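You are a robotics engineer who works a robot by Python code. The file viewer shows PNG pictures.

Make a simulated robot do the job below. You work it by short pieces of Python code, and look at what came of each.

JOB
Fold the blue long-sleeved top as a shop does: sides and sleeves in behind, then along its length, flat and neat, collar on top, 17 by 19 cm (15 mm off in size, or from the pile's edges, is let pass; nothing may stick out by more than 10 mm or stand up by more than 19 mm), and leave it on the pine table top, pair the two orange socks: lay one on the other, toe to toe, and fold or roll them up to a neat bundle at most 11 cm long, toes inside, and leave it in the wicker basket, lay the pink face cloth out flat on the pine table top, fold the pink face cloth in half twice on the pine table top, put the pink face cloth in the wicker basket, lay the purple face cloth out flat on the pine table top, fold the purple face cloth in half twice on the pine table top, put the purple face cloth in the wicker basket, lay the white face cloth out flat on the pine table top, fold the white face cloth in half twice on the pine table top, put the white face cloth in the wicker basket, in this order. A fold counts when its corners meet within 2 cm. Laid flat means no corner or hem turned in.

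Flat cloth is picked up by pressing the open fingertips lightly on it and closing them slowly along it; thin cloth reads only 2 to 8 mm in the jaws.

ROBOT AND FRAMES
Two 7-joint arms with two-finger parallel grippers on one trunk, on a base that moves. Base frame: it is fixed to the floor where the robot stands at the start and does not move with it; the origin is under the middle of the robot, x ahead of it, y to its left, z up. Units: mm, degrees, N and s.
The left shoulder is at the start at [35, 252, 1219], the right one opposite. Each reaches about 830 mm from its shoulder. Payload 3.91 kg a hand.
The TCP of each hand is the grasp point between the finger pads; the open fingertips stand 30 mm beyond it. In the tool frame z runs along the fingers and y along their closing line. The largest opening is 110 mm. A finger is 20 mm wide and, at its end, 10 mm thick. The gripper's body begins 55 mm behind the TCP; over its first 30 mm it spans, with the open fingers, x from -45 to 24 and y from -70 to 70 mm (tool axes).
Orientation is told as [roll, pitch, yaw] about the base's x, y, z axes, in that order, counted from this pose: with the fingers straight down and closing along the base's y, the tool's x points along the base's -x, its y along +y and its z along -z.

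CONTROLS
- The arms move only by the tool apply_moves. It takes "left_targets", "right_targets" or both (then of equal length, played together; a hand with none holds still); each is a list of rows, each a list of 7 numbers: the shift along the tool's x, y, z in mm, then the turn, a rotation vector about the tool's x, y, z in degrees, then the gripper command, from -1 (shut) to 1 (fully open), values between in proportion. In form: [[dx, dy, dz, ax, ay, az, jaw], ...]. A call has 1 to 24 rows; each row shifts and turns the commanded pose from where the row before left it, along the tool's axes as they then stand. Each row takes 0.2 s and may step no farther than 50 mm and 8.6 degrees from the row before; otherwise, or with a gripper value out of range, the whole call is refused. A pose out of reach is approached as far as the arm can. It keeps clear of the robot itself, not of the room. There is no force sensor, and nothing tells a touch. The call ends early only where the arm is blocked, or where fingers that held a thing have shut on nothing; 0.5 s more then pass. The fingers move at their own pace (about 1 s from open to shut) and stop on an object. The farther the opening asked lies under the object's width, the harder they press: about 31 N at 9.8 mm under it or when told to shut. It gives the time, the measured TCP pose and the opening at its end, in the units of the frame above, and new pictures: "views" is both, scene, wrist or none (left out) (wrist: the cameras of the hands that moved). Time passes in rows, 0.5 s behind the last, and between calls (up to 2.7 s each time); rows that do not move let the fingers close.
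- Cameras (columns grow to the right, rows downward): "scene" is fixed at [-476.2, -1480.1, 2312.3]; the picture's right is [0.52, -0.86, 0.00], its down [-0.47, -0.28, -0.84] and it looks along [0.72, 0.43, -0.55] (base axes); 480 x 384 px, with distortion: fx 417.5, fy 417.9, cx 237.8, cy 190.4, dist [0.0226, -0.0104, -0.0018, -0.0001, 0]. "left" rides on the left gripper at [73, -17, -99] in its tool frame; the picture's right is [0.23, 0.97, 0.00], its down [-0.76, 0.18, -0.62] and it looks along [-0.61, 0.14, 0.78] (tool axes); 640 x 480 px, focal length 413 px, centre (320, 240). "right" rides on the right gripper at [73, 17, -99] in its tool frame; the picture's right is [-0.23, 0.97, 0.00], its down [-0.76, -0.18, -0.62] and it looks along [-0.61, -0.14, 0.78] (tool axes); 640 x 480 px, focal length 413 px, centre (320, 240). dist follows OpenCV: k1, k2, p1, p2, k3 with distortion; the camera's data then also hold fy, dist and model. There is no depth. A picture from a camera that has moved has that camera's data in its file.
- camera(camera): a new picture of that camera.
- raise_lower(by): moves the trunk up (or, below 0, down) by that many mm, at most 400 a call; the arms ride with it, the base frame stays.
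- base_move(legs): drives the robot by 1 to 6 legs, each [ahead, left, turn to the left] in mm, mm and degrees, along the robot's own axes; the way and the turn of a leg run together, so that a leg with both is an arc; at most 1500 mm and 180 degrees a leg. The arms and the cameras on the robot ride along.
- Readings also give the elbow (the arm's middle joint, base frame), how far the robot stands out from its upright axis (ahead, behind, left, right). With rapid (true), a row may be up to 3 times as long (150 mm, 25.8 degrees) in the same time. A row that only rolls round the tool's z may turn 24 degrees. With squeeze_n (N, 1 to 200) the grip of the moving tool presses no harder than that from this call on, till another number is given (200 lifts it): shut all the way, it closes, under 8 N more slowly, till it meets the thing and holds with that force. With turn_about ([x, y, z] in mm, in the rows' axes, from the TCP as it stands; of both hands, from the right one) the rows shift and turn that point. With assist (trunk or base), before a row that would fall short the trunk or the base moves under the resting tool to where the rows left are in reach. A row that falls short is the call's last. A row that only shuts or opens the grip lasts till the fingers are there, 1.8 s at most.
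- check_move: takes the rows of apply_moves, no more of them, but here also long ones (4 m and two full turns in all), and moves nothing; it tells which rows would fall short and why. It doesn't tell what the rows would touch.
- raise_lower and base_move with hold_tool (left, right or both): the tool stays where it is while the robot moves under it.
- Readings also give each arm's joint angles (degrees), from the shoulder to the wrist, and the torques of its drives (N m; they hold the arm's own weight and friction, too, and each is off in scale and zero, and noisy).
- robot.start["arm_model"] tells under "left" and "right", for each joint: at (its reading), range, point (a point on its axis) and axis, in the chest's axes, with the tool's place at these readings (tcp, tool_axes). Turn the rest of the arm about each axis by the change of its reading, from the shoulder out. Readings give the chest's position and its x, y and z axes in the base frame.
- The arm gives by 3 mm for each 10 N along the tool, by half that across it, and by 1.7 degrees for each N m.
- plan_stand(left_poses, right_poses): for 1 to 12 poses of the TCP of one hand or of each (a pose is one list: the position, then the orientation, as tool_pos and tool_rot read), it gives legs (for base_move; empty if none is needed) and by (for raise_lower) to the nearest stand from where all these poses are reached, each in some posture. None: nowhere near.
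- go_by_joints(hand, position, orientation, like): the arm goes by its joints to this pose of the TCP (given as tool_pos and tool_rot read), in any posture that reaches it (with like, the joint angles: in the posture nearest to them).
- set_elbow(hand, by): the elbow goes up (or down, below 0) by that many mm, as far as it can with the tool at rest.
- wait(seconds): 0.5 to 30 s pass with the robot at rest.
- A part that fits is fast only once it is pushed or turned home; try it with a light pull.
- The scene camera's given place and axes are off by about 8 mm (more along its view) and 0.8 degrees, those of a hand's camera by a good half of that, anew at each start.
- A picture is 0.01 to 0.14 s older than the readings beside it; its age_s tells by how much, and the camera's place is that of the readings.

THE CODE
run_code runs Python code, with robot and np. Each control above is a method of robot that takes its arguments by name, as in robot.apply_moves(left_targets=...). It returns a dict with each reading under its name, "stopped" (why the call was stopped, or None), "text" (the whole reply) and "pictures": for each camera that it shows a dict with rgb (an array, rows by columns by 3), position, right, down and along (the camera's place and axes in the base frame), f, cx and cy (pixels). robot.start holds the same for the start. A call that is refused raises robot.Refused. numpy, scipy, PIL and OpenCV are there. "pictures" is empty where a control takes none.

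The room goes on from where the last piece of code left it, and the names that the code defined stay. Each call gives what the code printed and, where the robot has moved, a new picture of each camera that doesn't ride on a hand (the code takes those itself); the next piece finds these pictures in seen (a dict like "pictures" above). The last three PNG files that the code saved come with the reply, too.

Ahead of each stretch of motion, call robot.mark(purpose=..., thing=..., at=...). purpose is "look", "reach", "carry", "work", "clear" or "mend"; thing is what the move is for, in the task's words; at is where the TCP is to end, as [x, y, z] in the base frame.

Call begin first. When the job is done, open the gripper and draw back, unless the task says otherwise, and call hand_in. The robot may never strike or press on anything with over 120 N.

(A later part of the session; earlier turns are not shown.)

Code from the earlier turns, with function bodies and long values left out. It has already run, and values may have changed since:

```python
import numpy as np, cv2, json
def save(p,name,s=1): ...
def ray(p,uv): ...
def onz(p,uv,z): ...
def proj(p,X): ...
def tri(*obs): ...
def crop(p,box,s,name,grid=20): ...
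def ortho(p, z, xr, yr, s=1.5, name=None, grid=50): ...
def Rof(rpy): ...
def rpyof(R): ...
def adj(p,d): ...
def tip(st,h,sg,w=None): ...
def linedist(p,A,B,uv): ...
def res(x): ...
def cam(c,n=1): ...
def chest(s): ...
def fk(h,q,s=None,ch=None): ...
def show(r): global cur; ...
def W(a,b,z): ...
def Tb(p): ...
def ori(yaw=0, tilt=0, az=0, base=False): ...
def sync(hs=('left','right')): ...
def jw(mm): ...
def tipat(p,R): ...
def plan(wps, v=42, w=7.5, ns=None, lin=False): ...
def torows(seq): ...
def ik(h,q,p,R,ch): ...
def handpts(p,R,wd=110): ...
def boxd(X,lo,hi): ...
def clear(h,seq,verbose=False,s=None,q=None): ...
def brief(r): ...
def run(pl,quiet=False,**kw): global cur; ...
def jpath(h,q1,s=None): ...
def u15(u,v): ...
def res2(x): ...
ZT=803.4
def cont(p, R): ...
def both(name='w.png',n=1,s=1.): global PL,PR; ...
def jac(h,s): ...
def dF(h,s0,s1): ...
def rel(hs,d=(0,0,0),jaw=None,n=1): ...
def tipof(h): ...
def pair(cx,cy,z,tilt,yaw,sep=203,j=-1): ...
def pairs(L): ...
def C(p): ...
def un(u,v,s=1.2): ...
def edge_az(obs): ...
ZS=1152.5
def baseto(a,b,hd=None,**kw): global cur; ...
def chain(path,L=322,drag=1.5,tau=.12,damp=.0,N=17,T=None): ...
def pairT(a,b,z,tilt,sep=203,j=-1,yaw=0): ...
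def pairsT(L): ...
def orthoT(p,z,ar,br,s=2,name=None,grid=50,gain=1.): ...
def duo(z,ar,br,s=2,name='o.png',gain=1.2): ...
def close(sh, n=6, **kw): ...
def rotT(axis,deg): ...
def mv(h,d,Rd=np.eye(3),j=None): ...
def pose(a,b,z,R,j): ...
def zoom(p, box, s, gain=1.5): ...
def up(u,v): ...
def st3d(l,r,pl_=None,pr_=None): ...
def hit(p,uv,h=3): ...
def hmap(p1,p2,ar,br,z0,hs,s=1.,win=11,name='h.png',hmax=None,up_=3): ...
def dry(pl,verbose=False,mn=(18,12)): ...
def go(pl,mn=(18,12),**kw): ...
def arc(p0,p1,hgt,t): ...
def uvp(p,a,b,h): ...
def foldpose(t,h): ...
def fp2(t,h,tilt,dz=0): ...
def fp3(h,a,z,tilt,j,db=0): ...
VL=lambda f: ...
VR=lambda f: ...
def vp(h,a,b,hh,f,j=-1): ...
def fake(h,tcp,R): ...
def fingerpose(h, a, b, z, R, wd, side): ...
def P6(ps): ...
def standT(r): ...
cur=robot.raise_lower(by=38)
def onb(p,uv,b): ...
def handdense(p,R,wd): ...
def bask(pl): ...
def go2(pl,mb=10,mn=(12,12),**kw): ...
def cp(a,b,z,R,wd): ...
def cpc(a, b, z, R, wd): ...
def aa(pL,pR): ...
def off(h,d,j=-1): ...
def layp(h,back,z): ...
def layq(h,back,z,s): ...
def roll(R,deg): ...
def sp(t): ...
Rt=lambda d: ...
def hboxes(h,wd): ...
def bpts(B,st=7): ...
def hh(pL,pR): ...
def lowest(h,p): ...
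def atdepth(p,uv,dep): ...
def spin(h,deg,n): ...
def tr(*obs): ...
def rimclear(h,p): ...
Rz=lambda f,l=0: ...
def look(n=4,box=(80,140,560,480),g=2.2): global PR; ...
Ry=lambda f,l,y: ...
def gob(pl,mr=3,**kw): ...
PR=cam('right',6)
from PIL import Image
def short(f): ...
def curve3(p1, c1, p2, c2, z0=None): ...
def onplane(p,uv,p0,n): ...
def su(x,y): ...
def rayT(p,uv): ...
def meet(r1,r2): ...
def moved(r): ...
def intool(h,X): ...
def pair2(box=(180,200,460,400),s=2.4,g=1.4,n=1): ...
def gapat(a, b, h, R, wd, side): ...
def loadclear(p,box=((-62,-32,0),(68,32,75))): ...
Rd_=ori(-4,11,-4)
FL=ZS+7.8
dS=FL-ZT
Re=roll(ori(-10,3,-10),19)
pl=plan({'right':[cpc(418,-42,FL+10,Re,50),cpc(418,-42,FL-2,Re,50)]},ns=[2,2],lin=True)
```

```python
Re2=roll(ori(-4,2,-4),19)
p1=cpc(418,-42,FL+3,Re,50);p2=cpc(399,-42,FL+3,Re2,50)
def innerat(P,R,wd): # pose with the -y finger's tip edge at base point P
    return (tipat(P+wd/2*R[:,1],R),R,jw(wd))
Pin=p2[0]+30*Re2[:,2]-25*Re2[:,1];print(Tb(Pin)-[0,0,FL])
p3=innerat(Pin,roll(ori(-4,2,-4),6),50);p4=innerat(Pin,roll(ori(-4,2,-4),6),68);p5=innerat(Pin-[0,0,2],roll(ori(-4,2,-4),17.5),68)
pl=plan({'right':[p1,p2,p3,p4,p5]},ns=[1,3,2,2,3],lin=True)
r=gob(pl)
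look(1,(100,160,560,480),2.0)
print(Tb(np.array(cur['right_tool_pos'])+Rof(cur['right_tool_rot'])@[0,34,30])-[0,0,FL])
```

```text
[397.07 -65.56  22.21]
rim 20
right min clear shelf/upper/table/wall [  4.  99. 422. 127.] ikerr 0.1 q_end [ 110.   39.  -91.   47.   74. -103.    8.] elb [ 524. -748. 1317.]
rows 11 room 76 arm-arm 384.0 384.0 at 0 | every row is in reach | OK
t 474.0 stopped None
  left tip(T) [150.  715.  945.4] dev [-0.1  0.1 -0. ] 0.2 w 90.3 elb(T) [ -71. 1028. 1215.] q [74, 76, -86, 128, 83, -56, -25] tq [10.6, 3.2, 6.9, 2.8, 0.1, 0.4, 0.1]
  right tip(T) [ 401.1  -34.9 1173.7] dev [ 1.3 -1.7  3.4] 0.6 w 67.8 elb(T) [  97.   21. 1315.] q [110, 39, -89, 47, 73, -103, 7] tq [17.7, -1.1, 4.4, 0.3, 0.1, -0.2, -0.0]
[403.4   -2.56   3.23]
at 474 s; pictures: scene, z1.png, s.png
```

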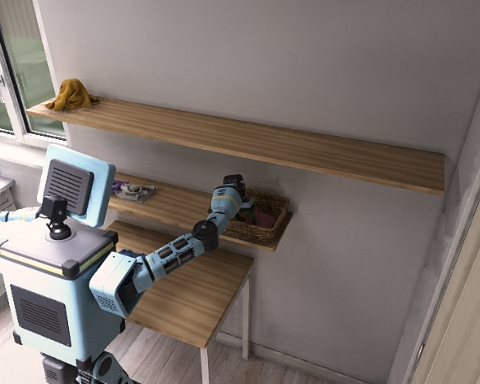

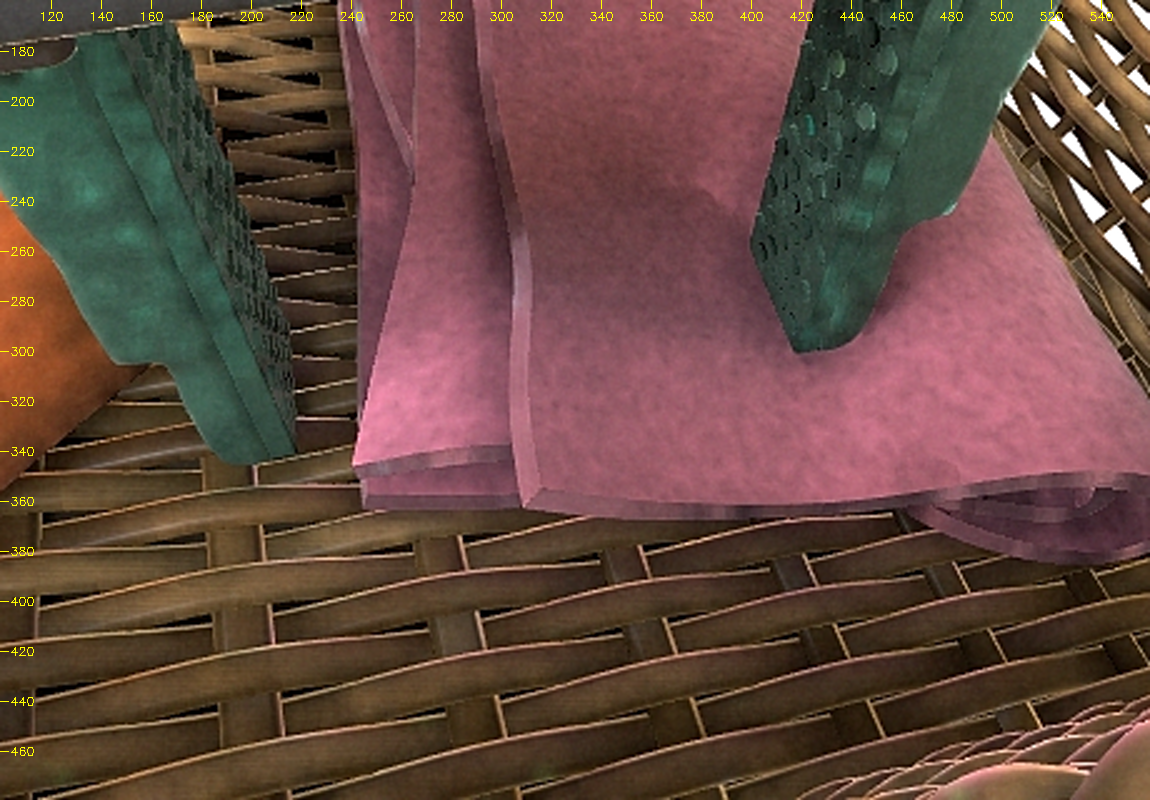

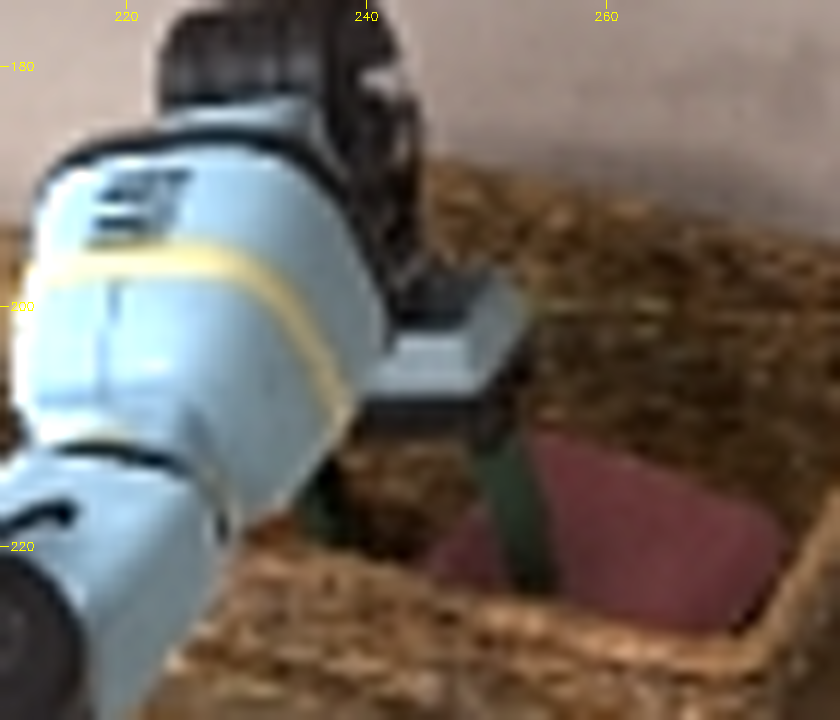

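```python
Rs_=roll(ori(-4,6,-4),17)
def outerat(a,b,h,R,wd): return (tipat(W(a,b,FL+h)-wd/2*R[:,1],R),R,jw(wd))
pl=plan({'right':[outerat(404,-5,24,roll(ori(-4,4,-4),15),62),outerat(420,-14,24,Rs_,50),outerat(420,-14,10,Rs_,50)]},ns=[2,2,2],lin=True)
r=gob(pl)
look(1,(100,160,560,480),2.0)
```

```text
rim 25
right min clear shelf/upper/table/wall [  4.  94. 426. 141.] ikerr 0.3 q_end [ 109.   38.  -88.   44.   72. -100.    7.] elb [ 528. -742. 1317.]
rows 6 room 83 arm-arm 384.0 384.0 at 0 | every row is in reach | OK
t 475.6 stopped None
  left tip(T) [150.7 714.6 945.6] dev [ 0.7 -0.3  0.2] 0.2 w 90.3 elb(T) [ -71. 1028. 1215.] q [74, 76, -86, 128, 83, -56, -25] tq [11.3, 4.2, 6.9, 3.0, 0.1, 0.3, 0.1]
  right tip(T) [ 419.2  -41.1 1177.1] dev [ 1.7 -3.3 -0.4] 0.3 w 50.1 elb(T) [ 101.   29. 1319.] q [110, 37, -90, 42, 73, -99, 6] tq [22.2, -0.4, 5.6, 0.8, -0.3, 0.1, 0.0]
at 476 s; pictures: scene, z1.png, s.png
```

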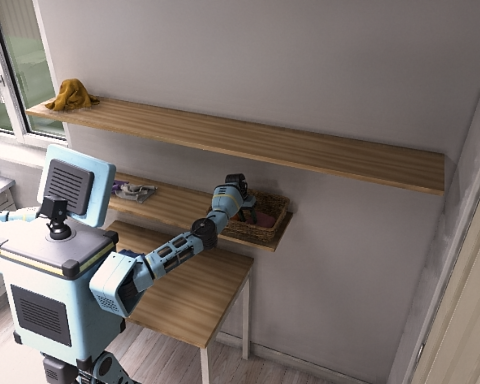

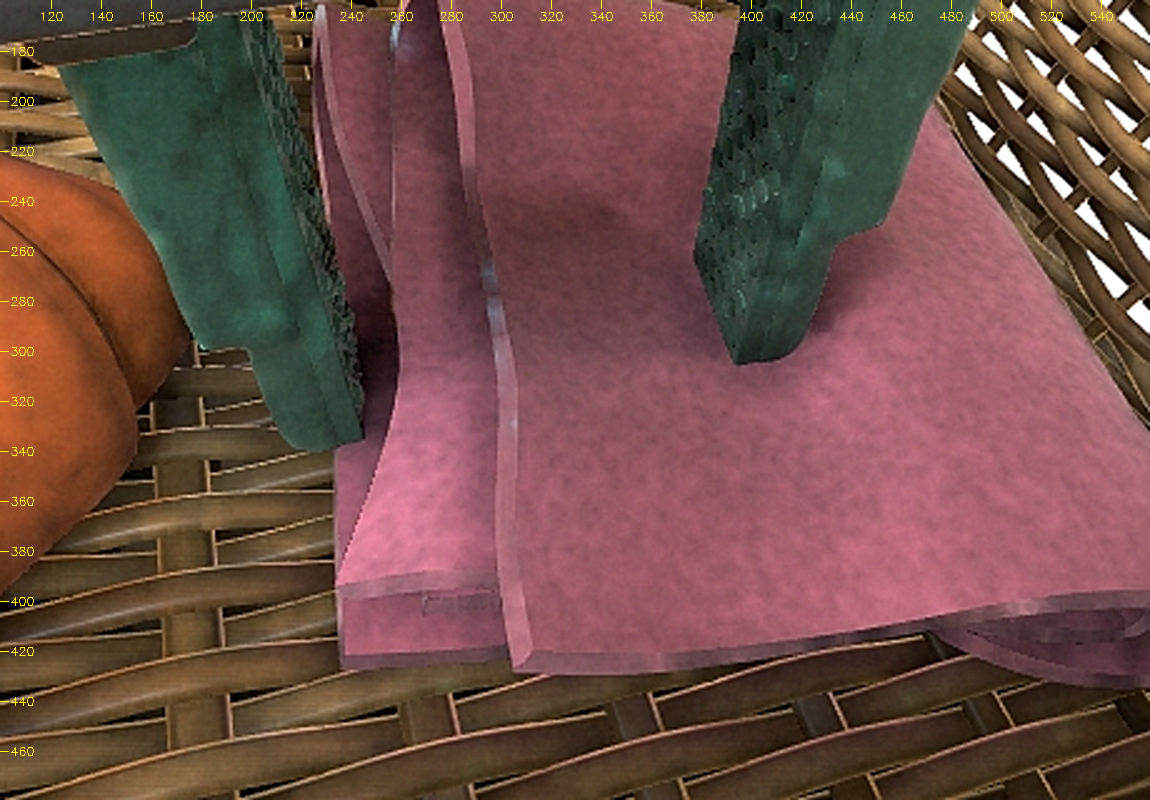

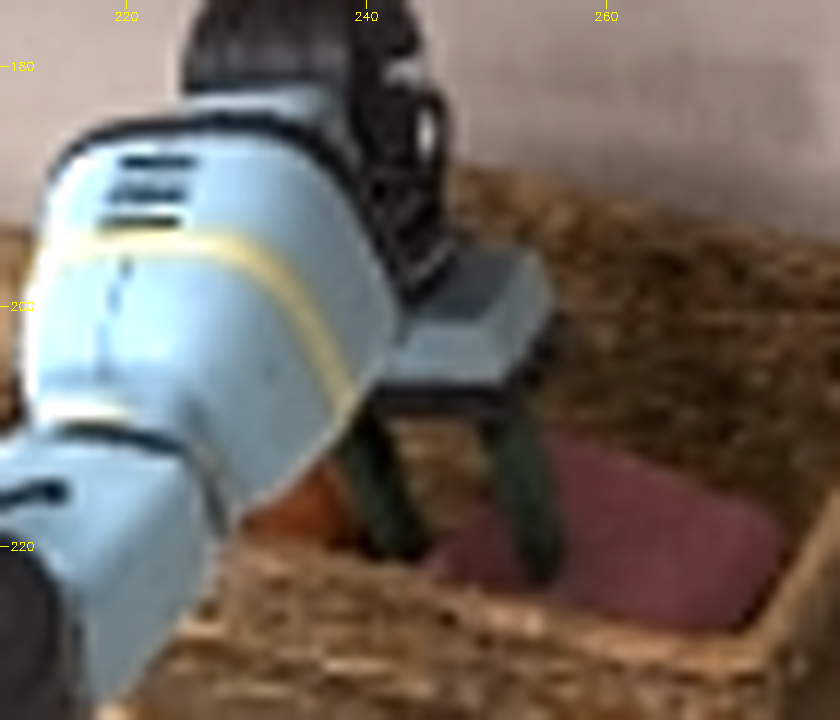

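```python
p1=outerat(420,-19,10,roll(ori(-4,6,-4),18),33)
p2=outerat(420,-40,10.5,roll(ori(-4,6,-4),22),5)
pl=plan({'right':[p1,(p2[0],p2[1],-1),(p2[0],p2[1],-1)]},ns=[4,5,1],lin=True)
r=gob(pl)
look(1,(100,160,560,480),2.0)
```

```text
rim 13
right min clear shelf/upper/table/wall [ 13. 111. 418. 137.] ikerr 0.1 q_end [110.  38. -92.  46.  70. -99.   9.] elb [ 529. -740. 1316.]
rows 10 room 69 arm-arm 384.0 384.0 at 0 | every row is in reach | OK
t 477.6 stopped None
  left tip(T) [150.  715.4 944.9] dev [ 0.   0.5 -0.5] 0.2 w 90.3 elb(T) [ -71. 1028. 1215.] q [74, 76, -86, 128, 83, -56, -25] tq [11.1, 3.6, 6.9, 3.2, 0.1, 0.3, 0.1]
  right tip(T) [ 421.7  -42.7 1174.8] dev [ 1.9 -0.6  3.1] 0.4 w 8.1 elb(T) [ 104.   33. 1317.] q [110, 37, -92, 44, 70, -99, 8] tq [17.9, 0.6, 4.0, -0.9, -0.2, -0.3, -0.1]
at 478 s; pictures: scene, z1.png, s.png
```

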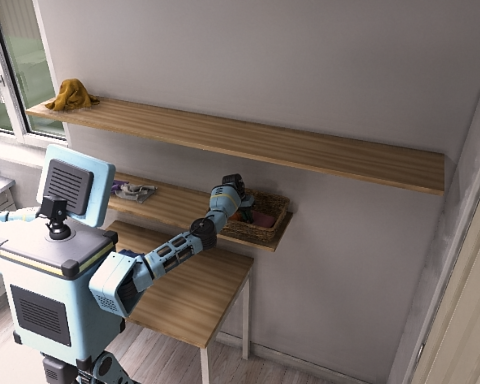

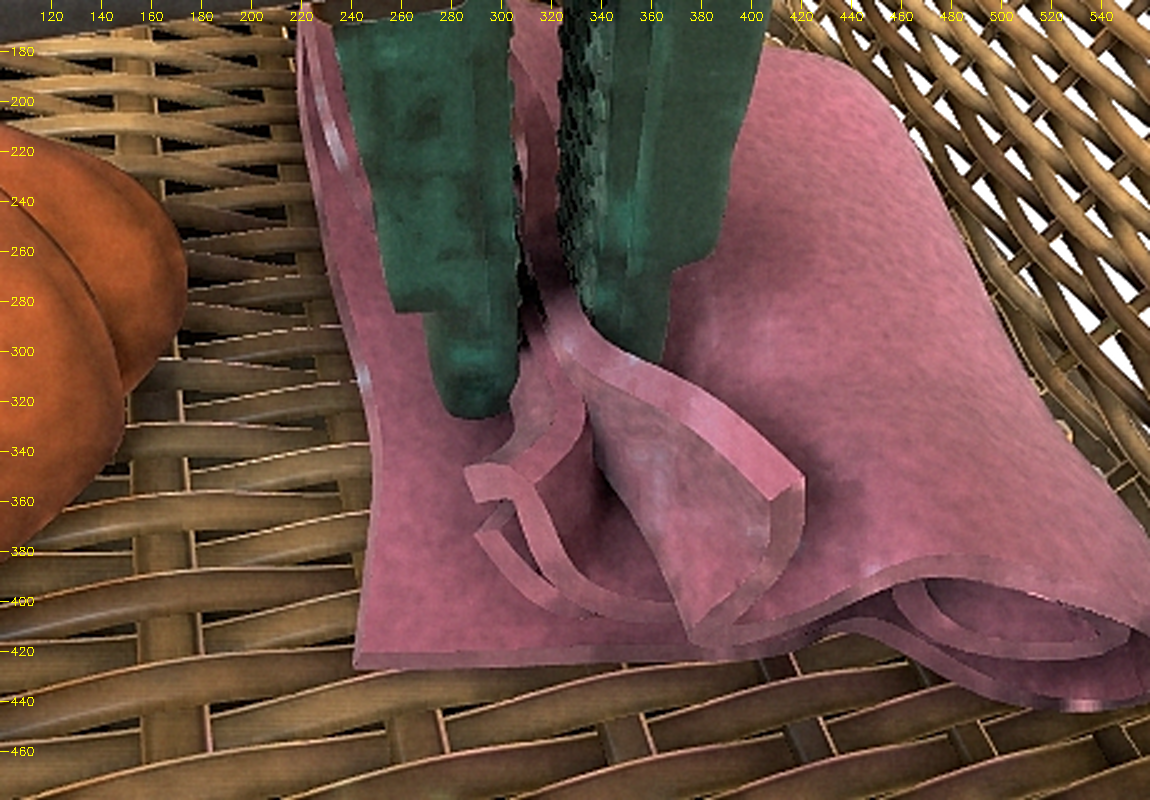

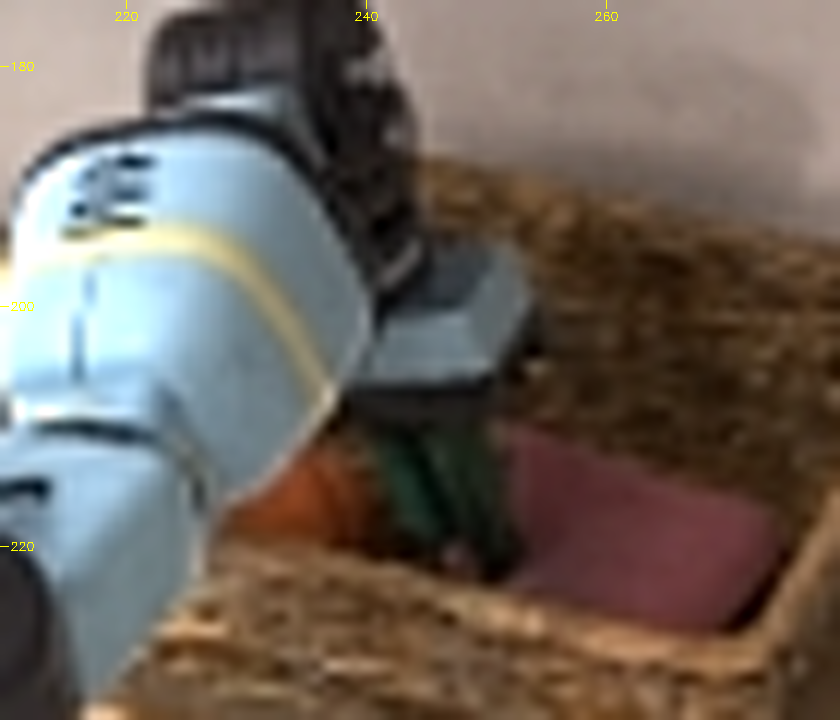

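```python
pl=plan({'right':[pose(420,-48,FL+45,roll(ori(-4,9,-4),16),-1),pose(420,-66,FL+92,roll(ori(-4,14,-4),12),-1)]},v=14)
r=gob(pl)
look(1,(100,160,560,480),2.0)
```

```text
rim 13
right min clear shelf/upper/table/wall [ 14.  37. 418. 137.] ikerr 0.3 q_end [116.  39. -86.  38.  74. -98.   1.] elb [ 514. -750. 1351.]
rows 7 room 37 arm-arm 384.0 384.0 at 0 | every row is in reach | OK
t 479.4 stopped None
  left tip(T) [150.5 714.6 945.3] dev [ 0.5 -0.3 -0.1] 0.2 w 90.3 elb(T) [ -71. 1028. 1215.] q [74, 76, -86, 128, 83, -56, -25] tq [11.1, 3.5, 6.9, 3.0, 0.1, 0.3, 0.1]
  right tip(T) [ 421.7  -69.1 1252.1] dev [ 1.8 -3.2 -0.2] 0.6 w 7.2 elb(T) [  89.   24. 1350.] q [116, 38, -85, 36, 72, -98, -1] tq [21.8, -2.3, 4.5, 1.8, -0.4, 0.3, 0.0]
at 480 s; pictures: scene, z1.png, s.png
```

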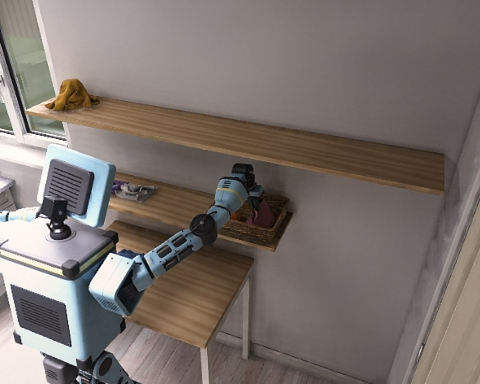

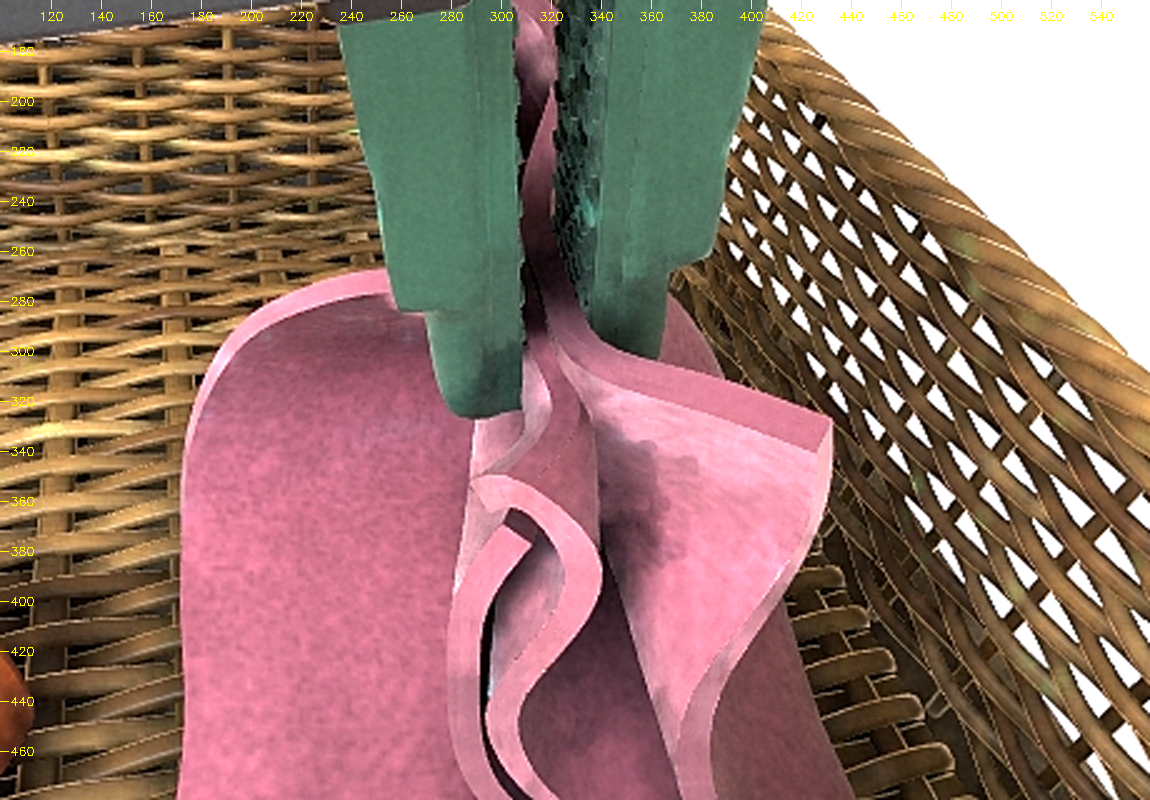

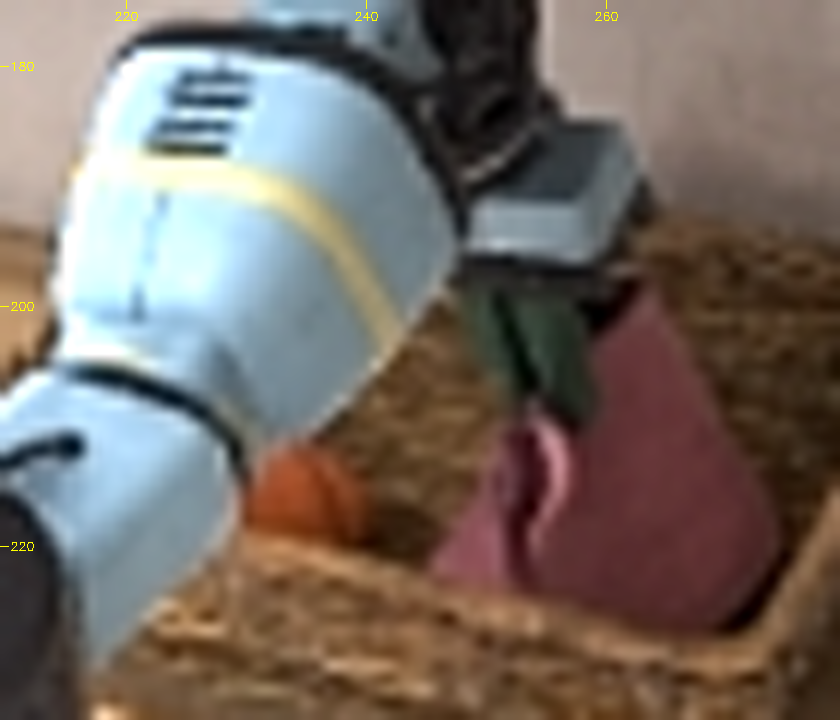

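```python
print('bottom edge',hit(PR,[(173,400),(171,470)],dS+3))
pl=plan({'right':[pose(420,-46,FL+66,roll(ori(-4,12,-4),17),-1),pose(420,-33,FL+38,roll(ori(-4,9,-4),21),-1),pose(420,-30,FL+24,roll(ori(-4,8,-4),22),-1)]},v=12)
robot.mark(purpose='work',thing='pink face cloth',at=[float(x) for x in pl['right'][-1][0]])
r=gob(pl)
look(1,(140,160,640,480),2.0)
```

```text
bottom edge [[451.1 -17.9]
 [417.5 -15.5]]
rim 23
right min clear shelf/upper/table/wall [ 26.  37. 427. 139.] ikerr 0.3 q_end [ 110.   38.  -90.   50.   69. -100.   12.] elb [ 526. -745. 1319.]
rows 7 room 46 arm-arm 384.0 384.0 at 0 | every row is in reach | OK
t 481.5 stopped None
  left tip(T) [150.5 714.7 945.4] dev [ 0.5 -0.2 -0. ] 0.2 w 90.3 elb(T) [ -71. 1028. 1215.] q [74, 76, -86, 128, 83, -56, -25] tq [10.6, 3.5, 6.7, 2.7, 0.1, 0.4, 0.1]
  right tip(T) [ 420.6  -32.3 1185.2] dev [ 0.6 -2.3  1. ] 0.2 w 7.2 elb(T) [  98.   25. 1321.] q [110, 38, -91, 49, 70, -99, 12] tq [21.2, -0.6, 5.7, -0.1, -0.3, 0.0, -0.1]
at 481 s; pictures: scene, z1.png, s.png
```

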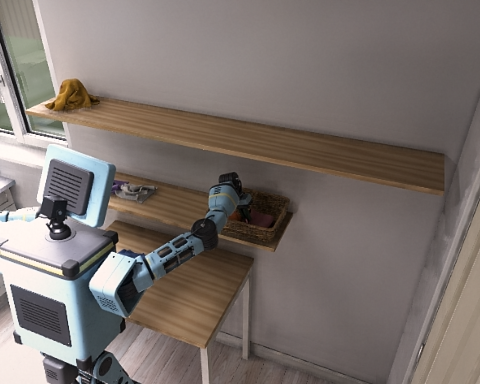

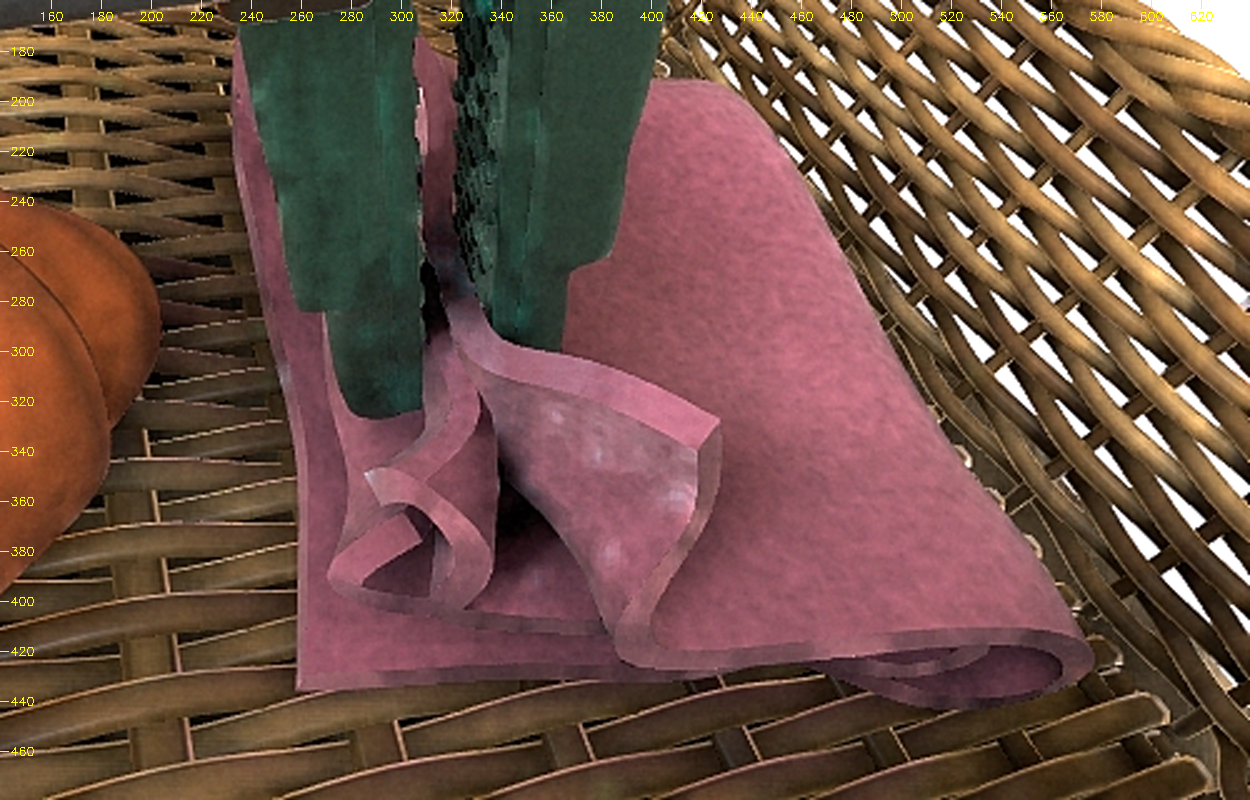

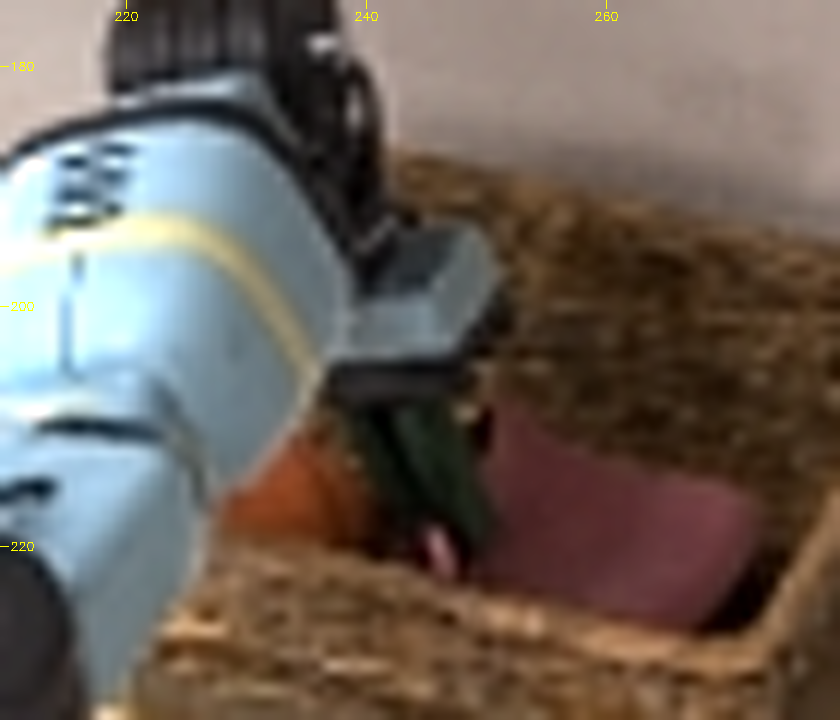

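```python
pl=plan({'right':[mv('right',(0,2,-1),j=jw(18)),mv('right',(0,9,16),j=jw(34)),pose(410,-50,FL+75,roll(ori(-4,8,-4),12),jw(70))]},ns=[2,2,4])
robot.mark(purpose='clear',thing='pink face cloth',at=[float(x) for x in pl['right'][-1][0]])
r=gob(pl)
look(3,(100,150,560,480),2.0)
orthoT(PR,FL+12,(340,570),(-180,130),3.2,'o.png',gain=1.8)
```

```text
rim 22
right min clear shelf/upper/table/wall [ 22.  50. 428. 139.] ikerr 0.1 q_end [ 115.   37.  -87.   37.   75. -102.    1.] elb [ 521. -740. 1347.]
rows 8 room 50 arm-arm 384.0 384.0 at 0 | every row is in reach | OK
t 483.4 stopped None
  left tip(T) [150.5 714.4 945.3] dev [ 0.5 -0.5 -0.1] 0.2 w 90.3 elb(T) [ -71. 1028. 1215.] q [74, 76, -86, 128, 83, -56, -25] tq [10.9, 3.4, 6.8, 2.9, 0.1, 0.3, 0.1]
  right tip(T) [ 411.   -53.2 1233.7] dev [ 1.1 -3.3 -1.6] 0.6 w 70.2 elb(T) [  97.   34. 1346.] q [115, 37, -86, 35, 74, -102, -1] tq [22.2, -1.8, 4.6, 1.6, -0.3, 0.0, 0.0]
at 483 s; pictures: scene, z1.png, s.png, o.png
```

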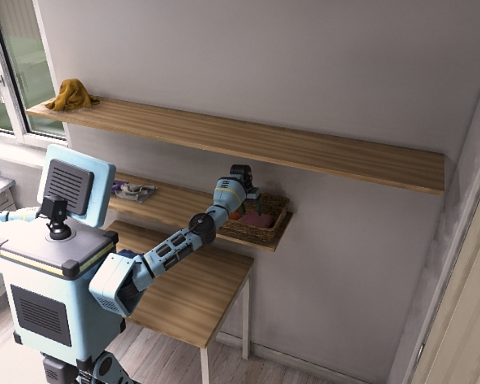

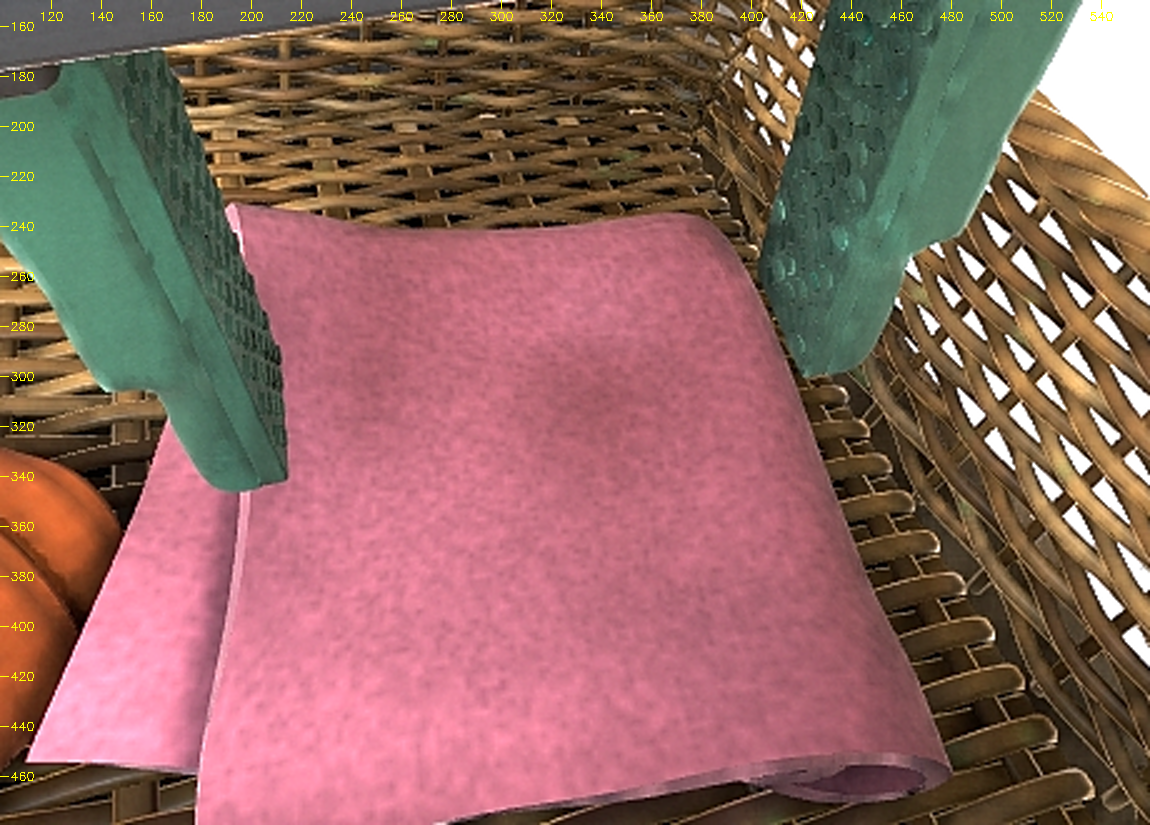

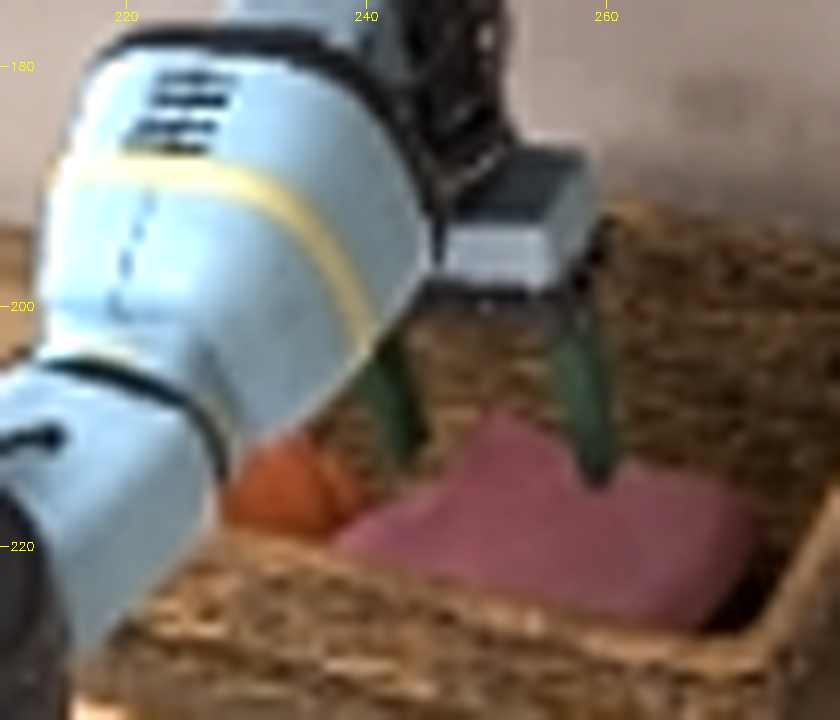

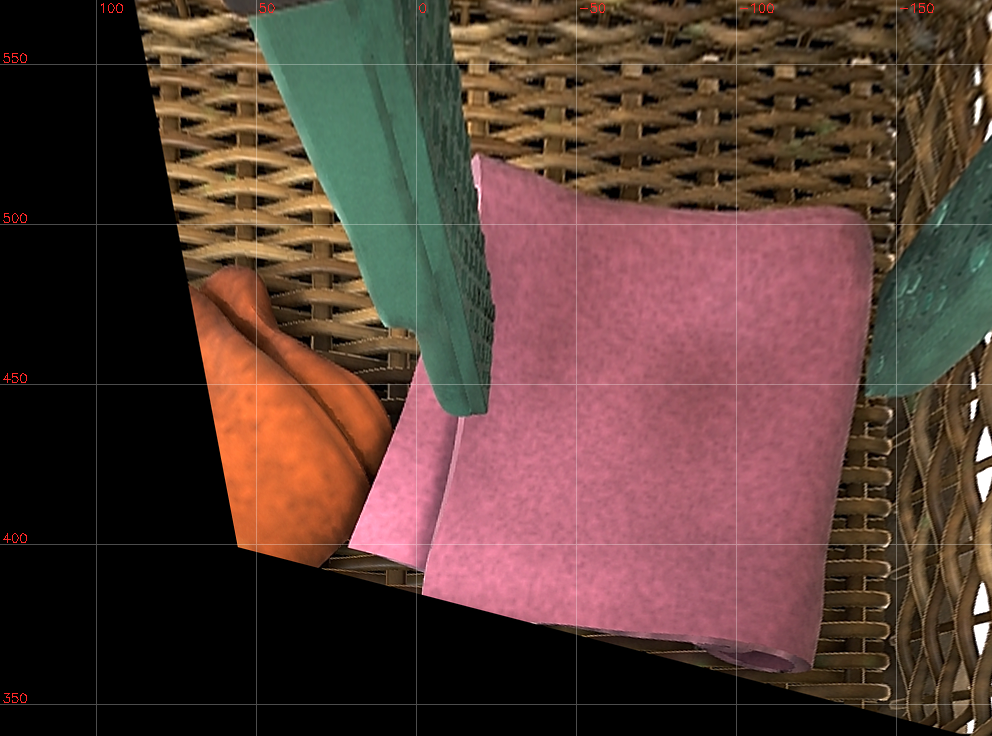

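```python
Rf=roll(ori(-4,4,-4),6)
pl=plan({'right':[pose(398,-8,FL+52,Rf,jw(4))]},ns=[5])
robot.mark(purpose='mend',thing='pink face cloth',at=[float(x) for x in pl['right'][-1][0]])
PRk=PR
r=gob(pl)
look(3,(120,200,600,480),2.0)
```

```text
rim 41
right min clear shelf/upper/table/wall [ 57.  50. 428. 152.] ikerr 0.2 q_end [ 112.   39.  -84.   44.   80. -106.    7.] elb [ 521. -749. 1332.]
rows 5 room 53 arm-arm 384.0 384.0 at 0 | every row is in reach | OK
t 484.8 stopped None
  left tip(T) [150.4 714.4 945.1] dev [ 0.4 -0.5 -0.3] 0.2 w 90.3 elb(T) [ -71. 1028. 1215.] q [74, 76, -86, 128, 83, -56, -25] tq [11.7, 4.3, 7.0, 3.3, 0.1, 0.2, 0.1]
  right tip(T) [ 398.6  -11.  1211.9] dev [ 0.7 -2.9 -0.4] 0.4 w 4.8 elb(T) [  93.   22. 1334.] q [113, 39, -85, 43, 81, -106, 6] tq [22.5, -1.3, 5.7, 1.2, -0.1, -0.1, -0.1]
at 485 s; pictures: scene, z1.png, s.png
```

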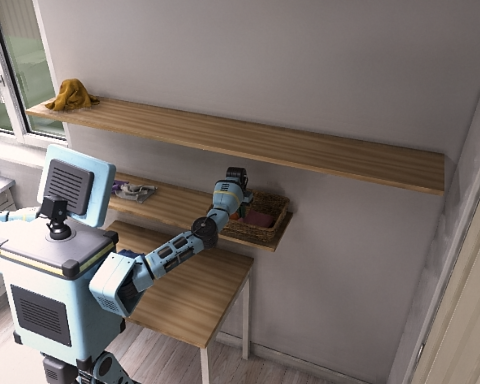

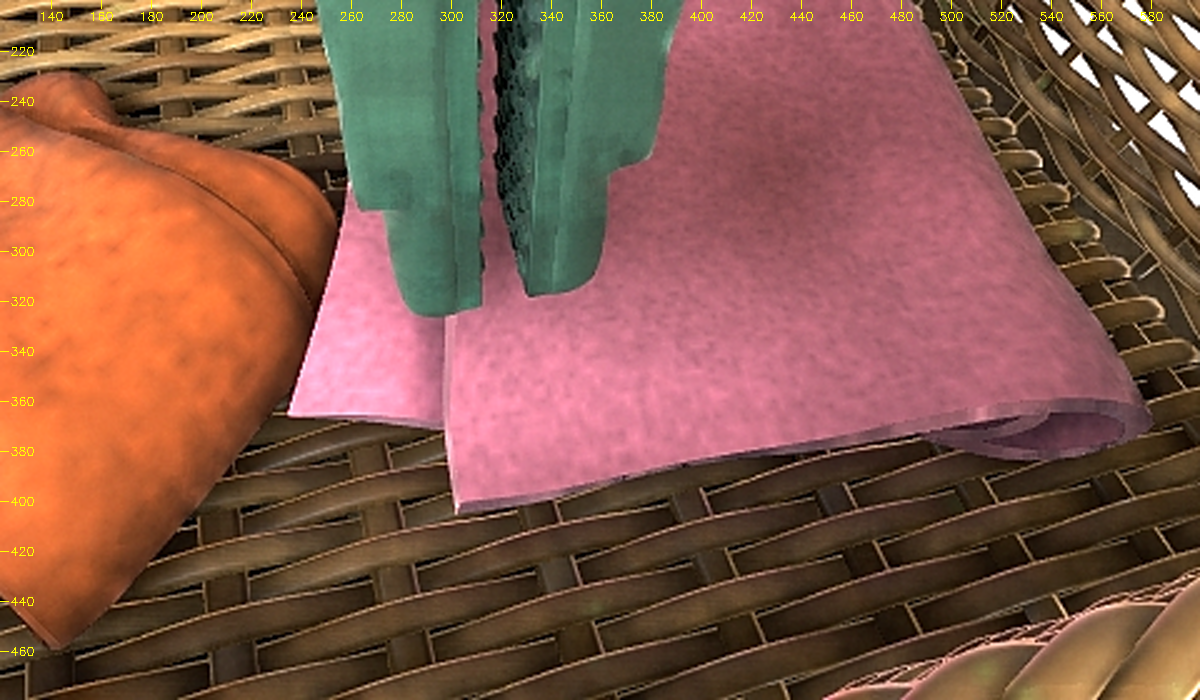

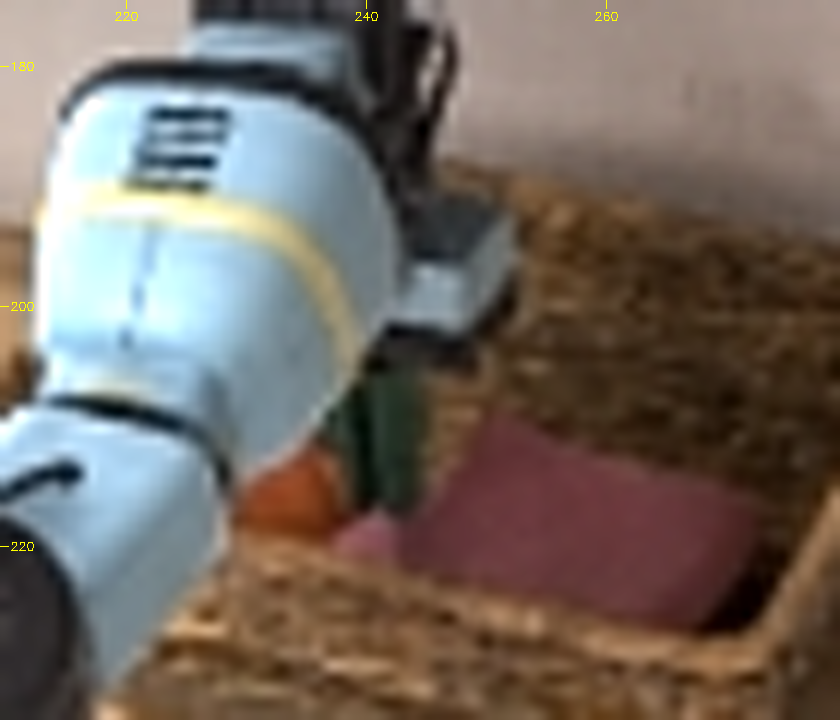

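```python
def tF(*obs):
    X,e=tri(*[(C(p),up(*uv)) for p,uv in obs]);return (Tb(X)-[0,0,FL]).round(1),e
print('L3',tF((PRk,(111,454)),(PR,(235,365))))
print('spine near',tF((PRk,(478,458)),(PR,(579,368))))
for h in (16,20,24):print('T',h,hit(PR,[(302,402)],dS+h))
print('socks',tF((PRk,(147,360)),(PR,(254,290))),hit(PR,[(144,458)],dS+8))
print('B earlier',)
```

```text
L3 (array([396. ,  19.9,  19.3]), [0.1, 0.1])
spine near (array([ 359.7, -116.4,   21.2]), [0.1, 0.1])
T 16 [[376.8  -2.2]]
T 20 [[375.3  -1.6]]
T 24 [[373.8  -0.9]]
socks (array([429.5,   6.8,  21.6]), [1.1, 1.1]) [[374.6  55.9]]
B earlier
at 485 s; pictures: none, as the robot has not moved
```

```python
Ra_=ori(-8,9,-8);Rb_=ori(3,9,3)
pl=plan({'right':[cpc(415,-55,FL+42,Ra_,44),cpc(420,-60,FL+11.5,Ra_,44),cpc(426,-77,FL+11.5,Rb_,44),cpc(420,-66,FL+42,roll(Rb_,8),36),outerat(398,8,40,roll(ori(0,4,0),24),30)]},ns=[3,2,4,2,3],lin=True)
r=gob(pl)
look(3,(120,200,600,480),2.0)
```

```text
rim 22
right min clear shelf/upper/table/wall [ 19.  67. 426. 108.] ikerr 182.7 q_end [111.   1. -98.   2.  72. -96. -25.] elb [ 548. -530. 1329.]
rows 14 room 70 arm-arm 384.0 384.0 at 6 | right hand would fall short: row 8, 9 (row 8: the arm is stretched; short by 5.0 mm and 3.0 degrees; another posture of the arm reaches the last pose; with assist the robot looks for a place from which the rows are in reach) | NOT OK
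Traceback (most recent call last):
  File "code283", line 4, in <module>
    r=gob(pl)
  File "code191", line 4, in gob
    return go(pl,mn=(12,12),**kw)
  File "code55", line 25, in go
    if not dry(pl,mn=mn): raise RuntimeError('path not run')
                          ^^^^^^^^^^^^^^^^^^^^^^^^^^^^^^^^^^
RuntimeError: path not run
at 485 s; pictures: scene
```

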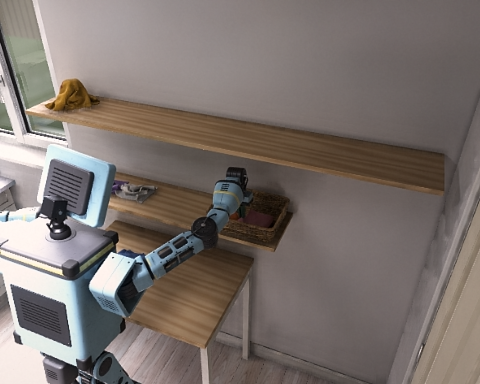

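```python
Ra_=ori(-8,11,-8);Rb_=ori(2,11,2)
pl=plan({'right':[cpc(400,-45,FL+42,Ra_,44),cpc(401,-47,FL+11.5,Ra_,44),cpc(406,-67,FL+11.5,Rb_,44),cpc(404,-56,FL+42,roll(Rb_,8),36),outerat(398,8,40,roll(ori(0,4,0),24),30)]},ns=[2,2,4,2,3],lin=True)
r=gob(pl)
look(3,(120,200,600,480),2.0)
```

```text
rim 14
right min clear shelf/upper/table/wall [ 19.  67. 425. 160.] ikerr 0.3 q_end [ 113.   40.  -91.   57.   70. -106.   12.] elb [ 520. -751. 1331.]
rows 13 room 72 arm-arm 384.0 384.0 at 0 | every row is in reach | OK
t 487.8 stopped None
  left tip(T) [150.9 714.9 945.3] dev [ 0.8 -0.  -0.1] 0.2 w 90.3 elb(T) [ -71. 1028. 1215.] q [74, 76, -86, 128, 83, -56, -25] tq [10.8, 3.7, 6.7, 2.9, 0.2, 0.4, 0.0]
  right tip(T) [ 398.9   -8.1 1206.3] dev [ 1.3 -2.4 -0.1] 0.4 w 30.0 elb(T) [  92.   19. 1330.] q [113, 40, -91, 57, 70, -106, 12] tq [22.3, -1.0, 6.6, -0.2, -0.5, 0.0, -0.1]
at 488 s; pictures: scene, z1.png, s.png
```

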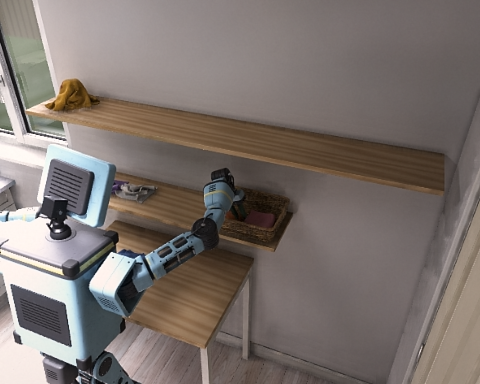

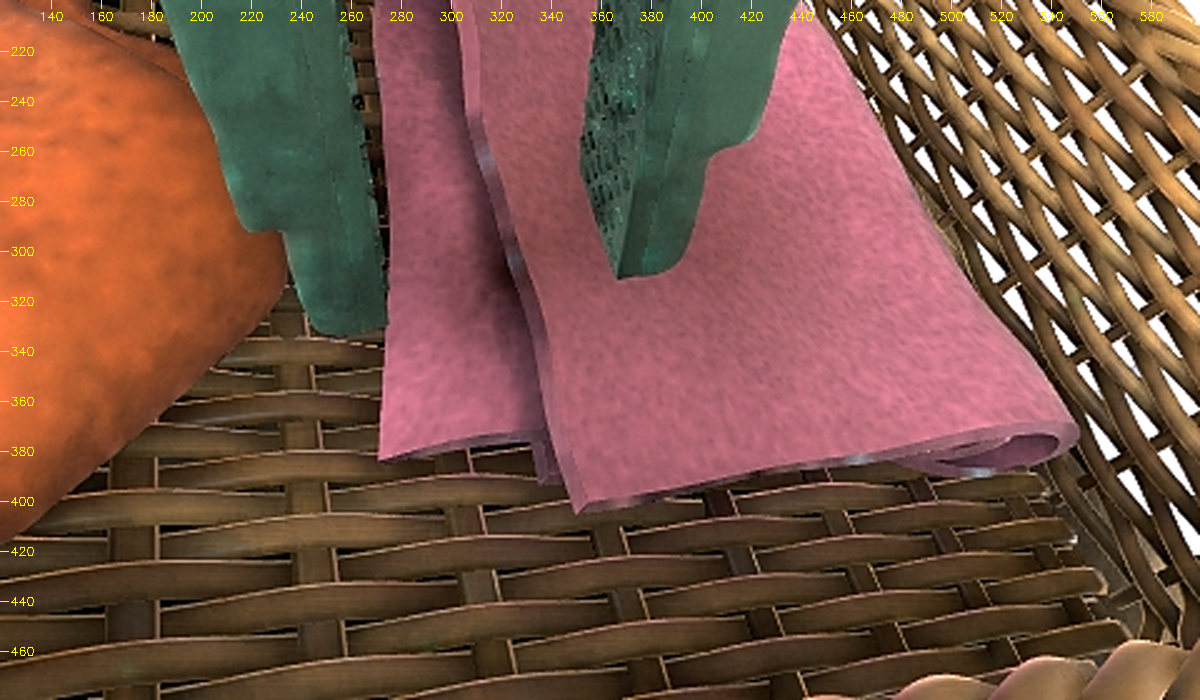

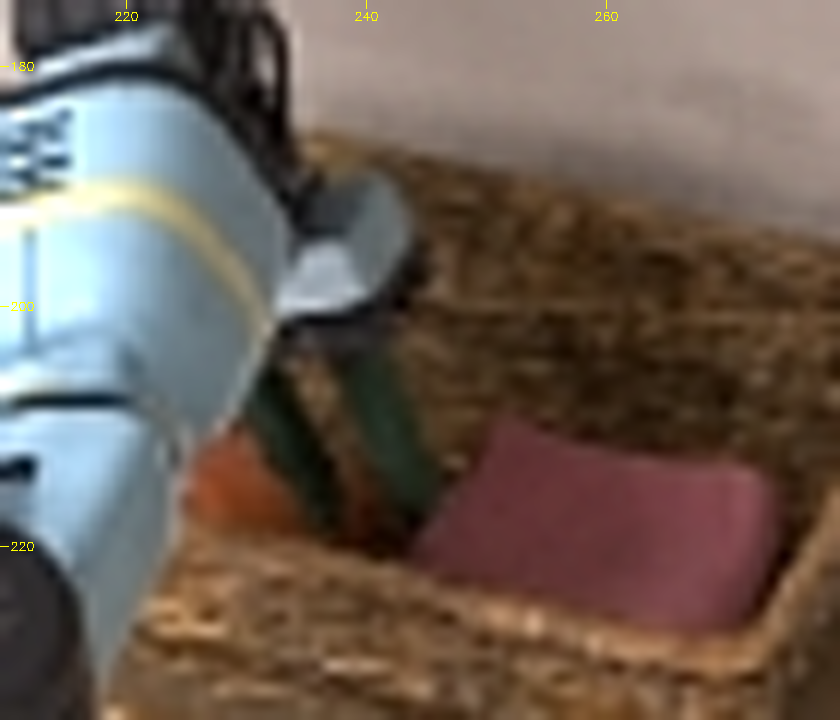

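```python
for h in (10,14,18):print('L3',h,hit(PR,[(272,384),(275,300)],dS+h))
for h in (18,22):print('T',h,hit(PR,[(352,404),(325,300)],dS+h))
print('B',hit(PR,[(335,393)],dS+1))
Image.fromarray(zoom(PR,(250,330,400,420),8,2.2)).save('z1.png')
```

```text
L3 10 [[384.6  -1.4]
 [424.3  -9.6]]
L3 14 [[382.7   0.2]
 [421.2  -7.8]]
L3 18 [[380.8   1.9]
 [418.2  -5.9]]
T 18 [[371.3 -28.4]
 [419.4 -30.3]]
T 22 [[369.7 -25.8]
 [416.3 -27.7]]
B [[383.4 -32.6]]
at 488 s; pictures: z1.png
```

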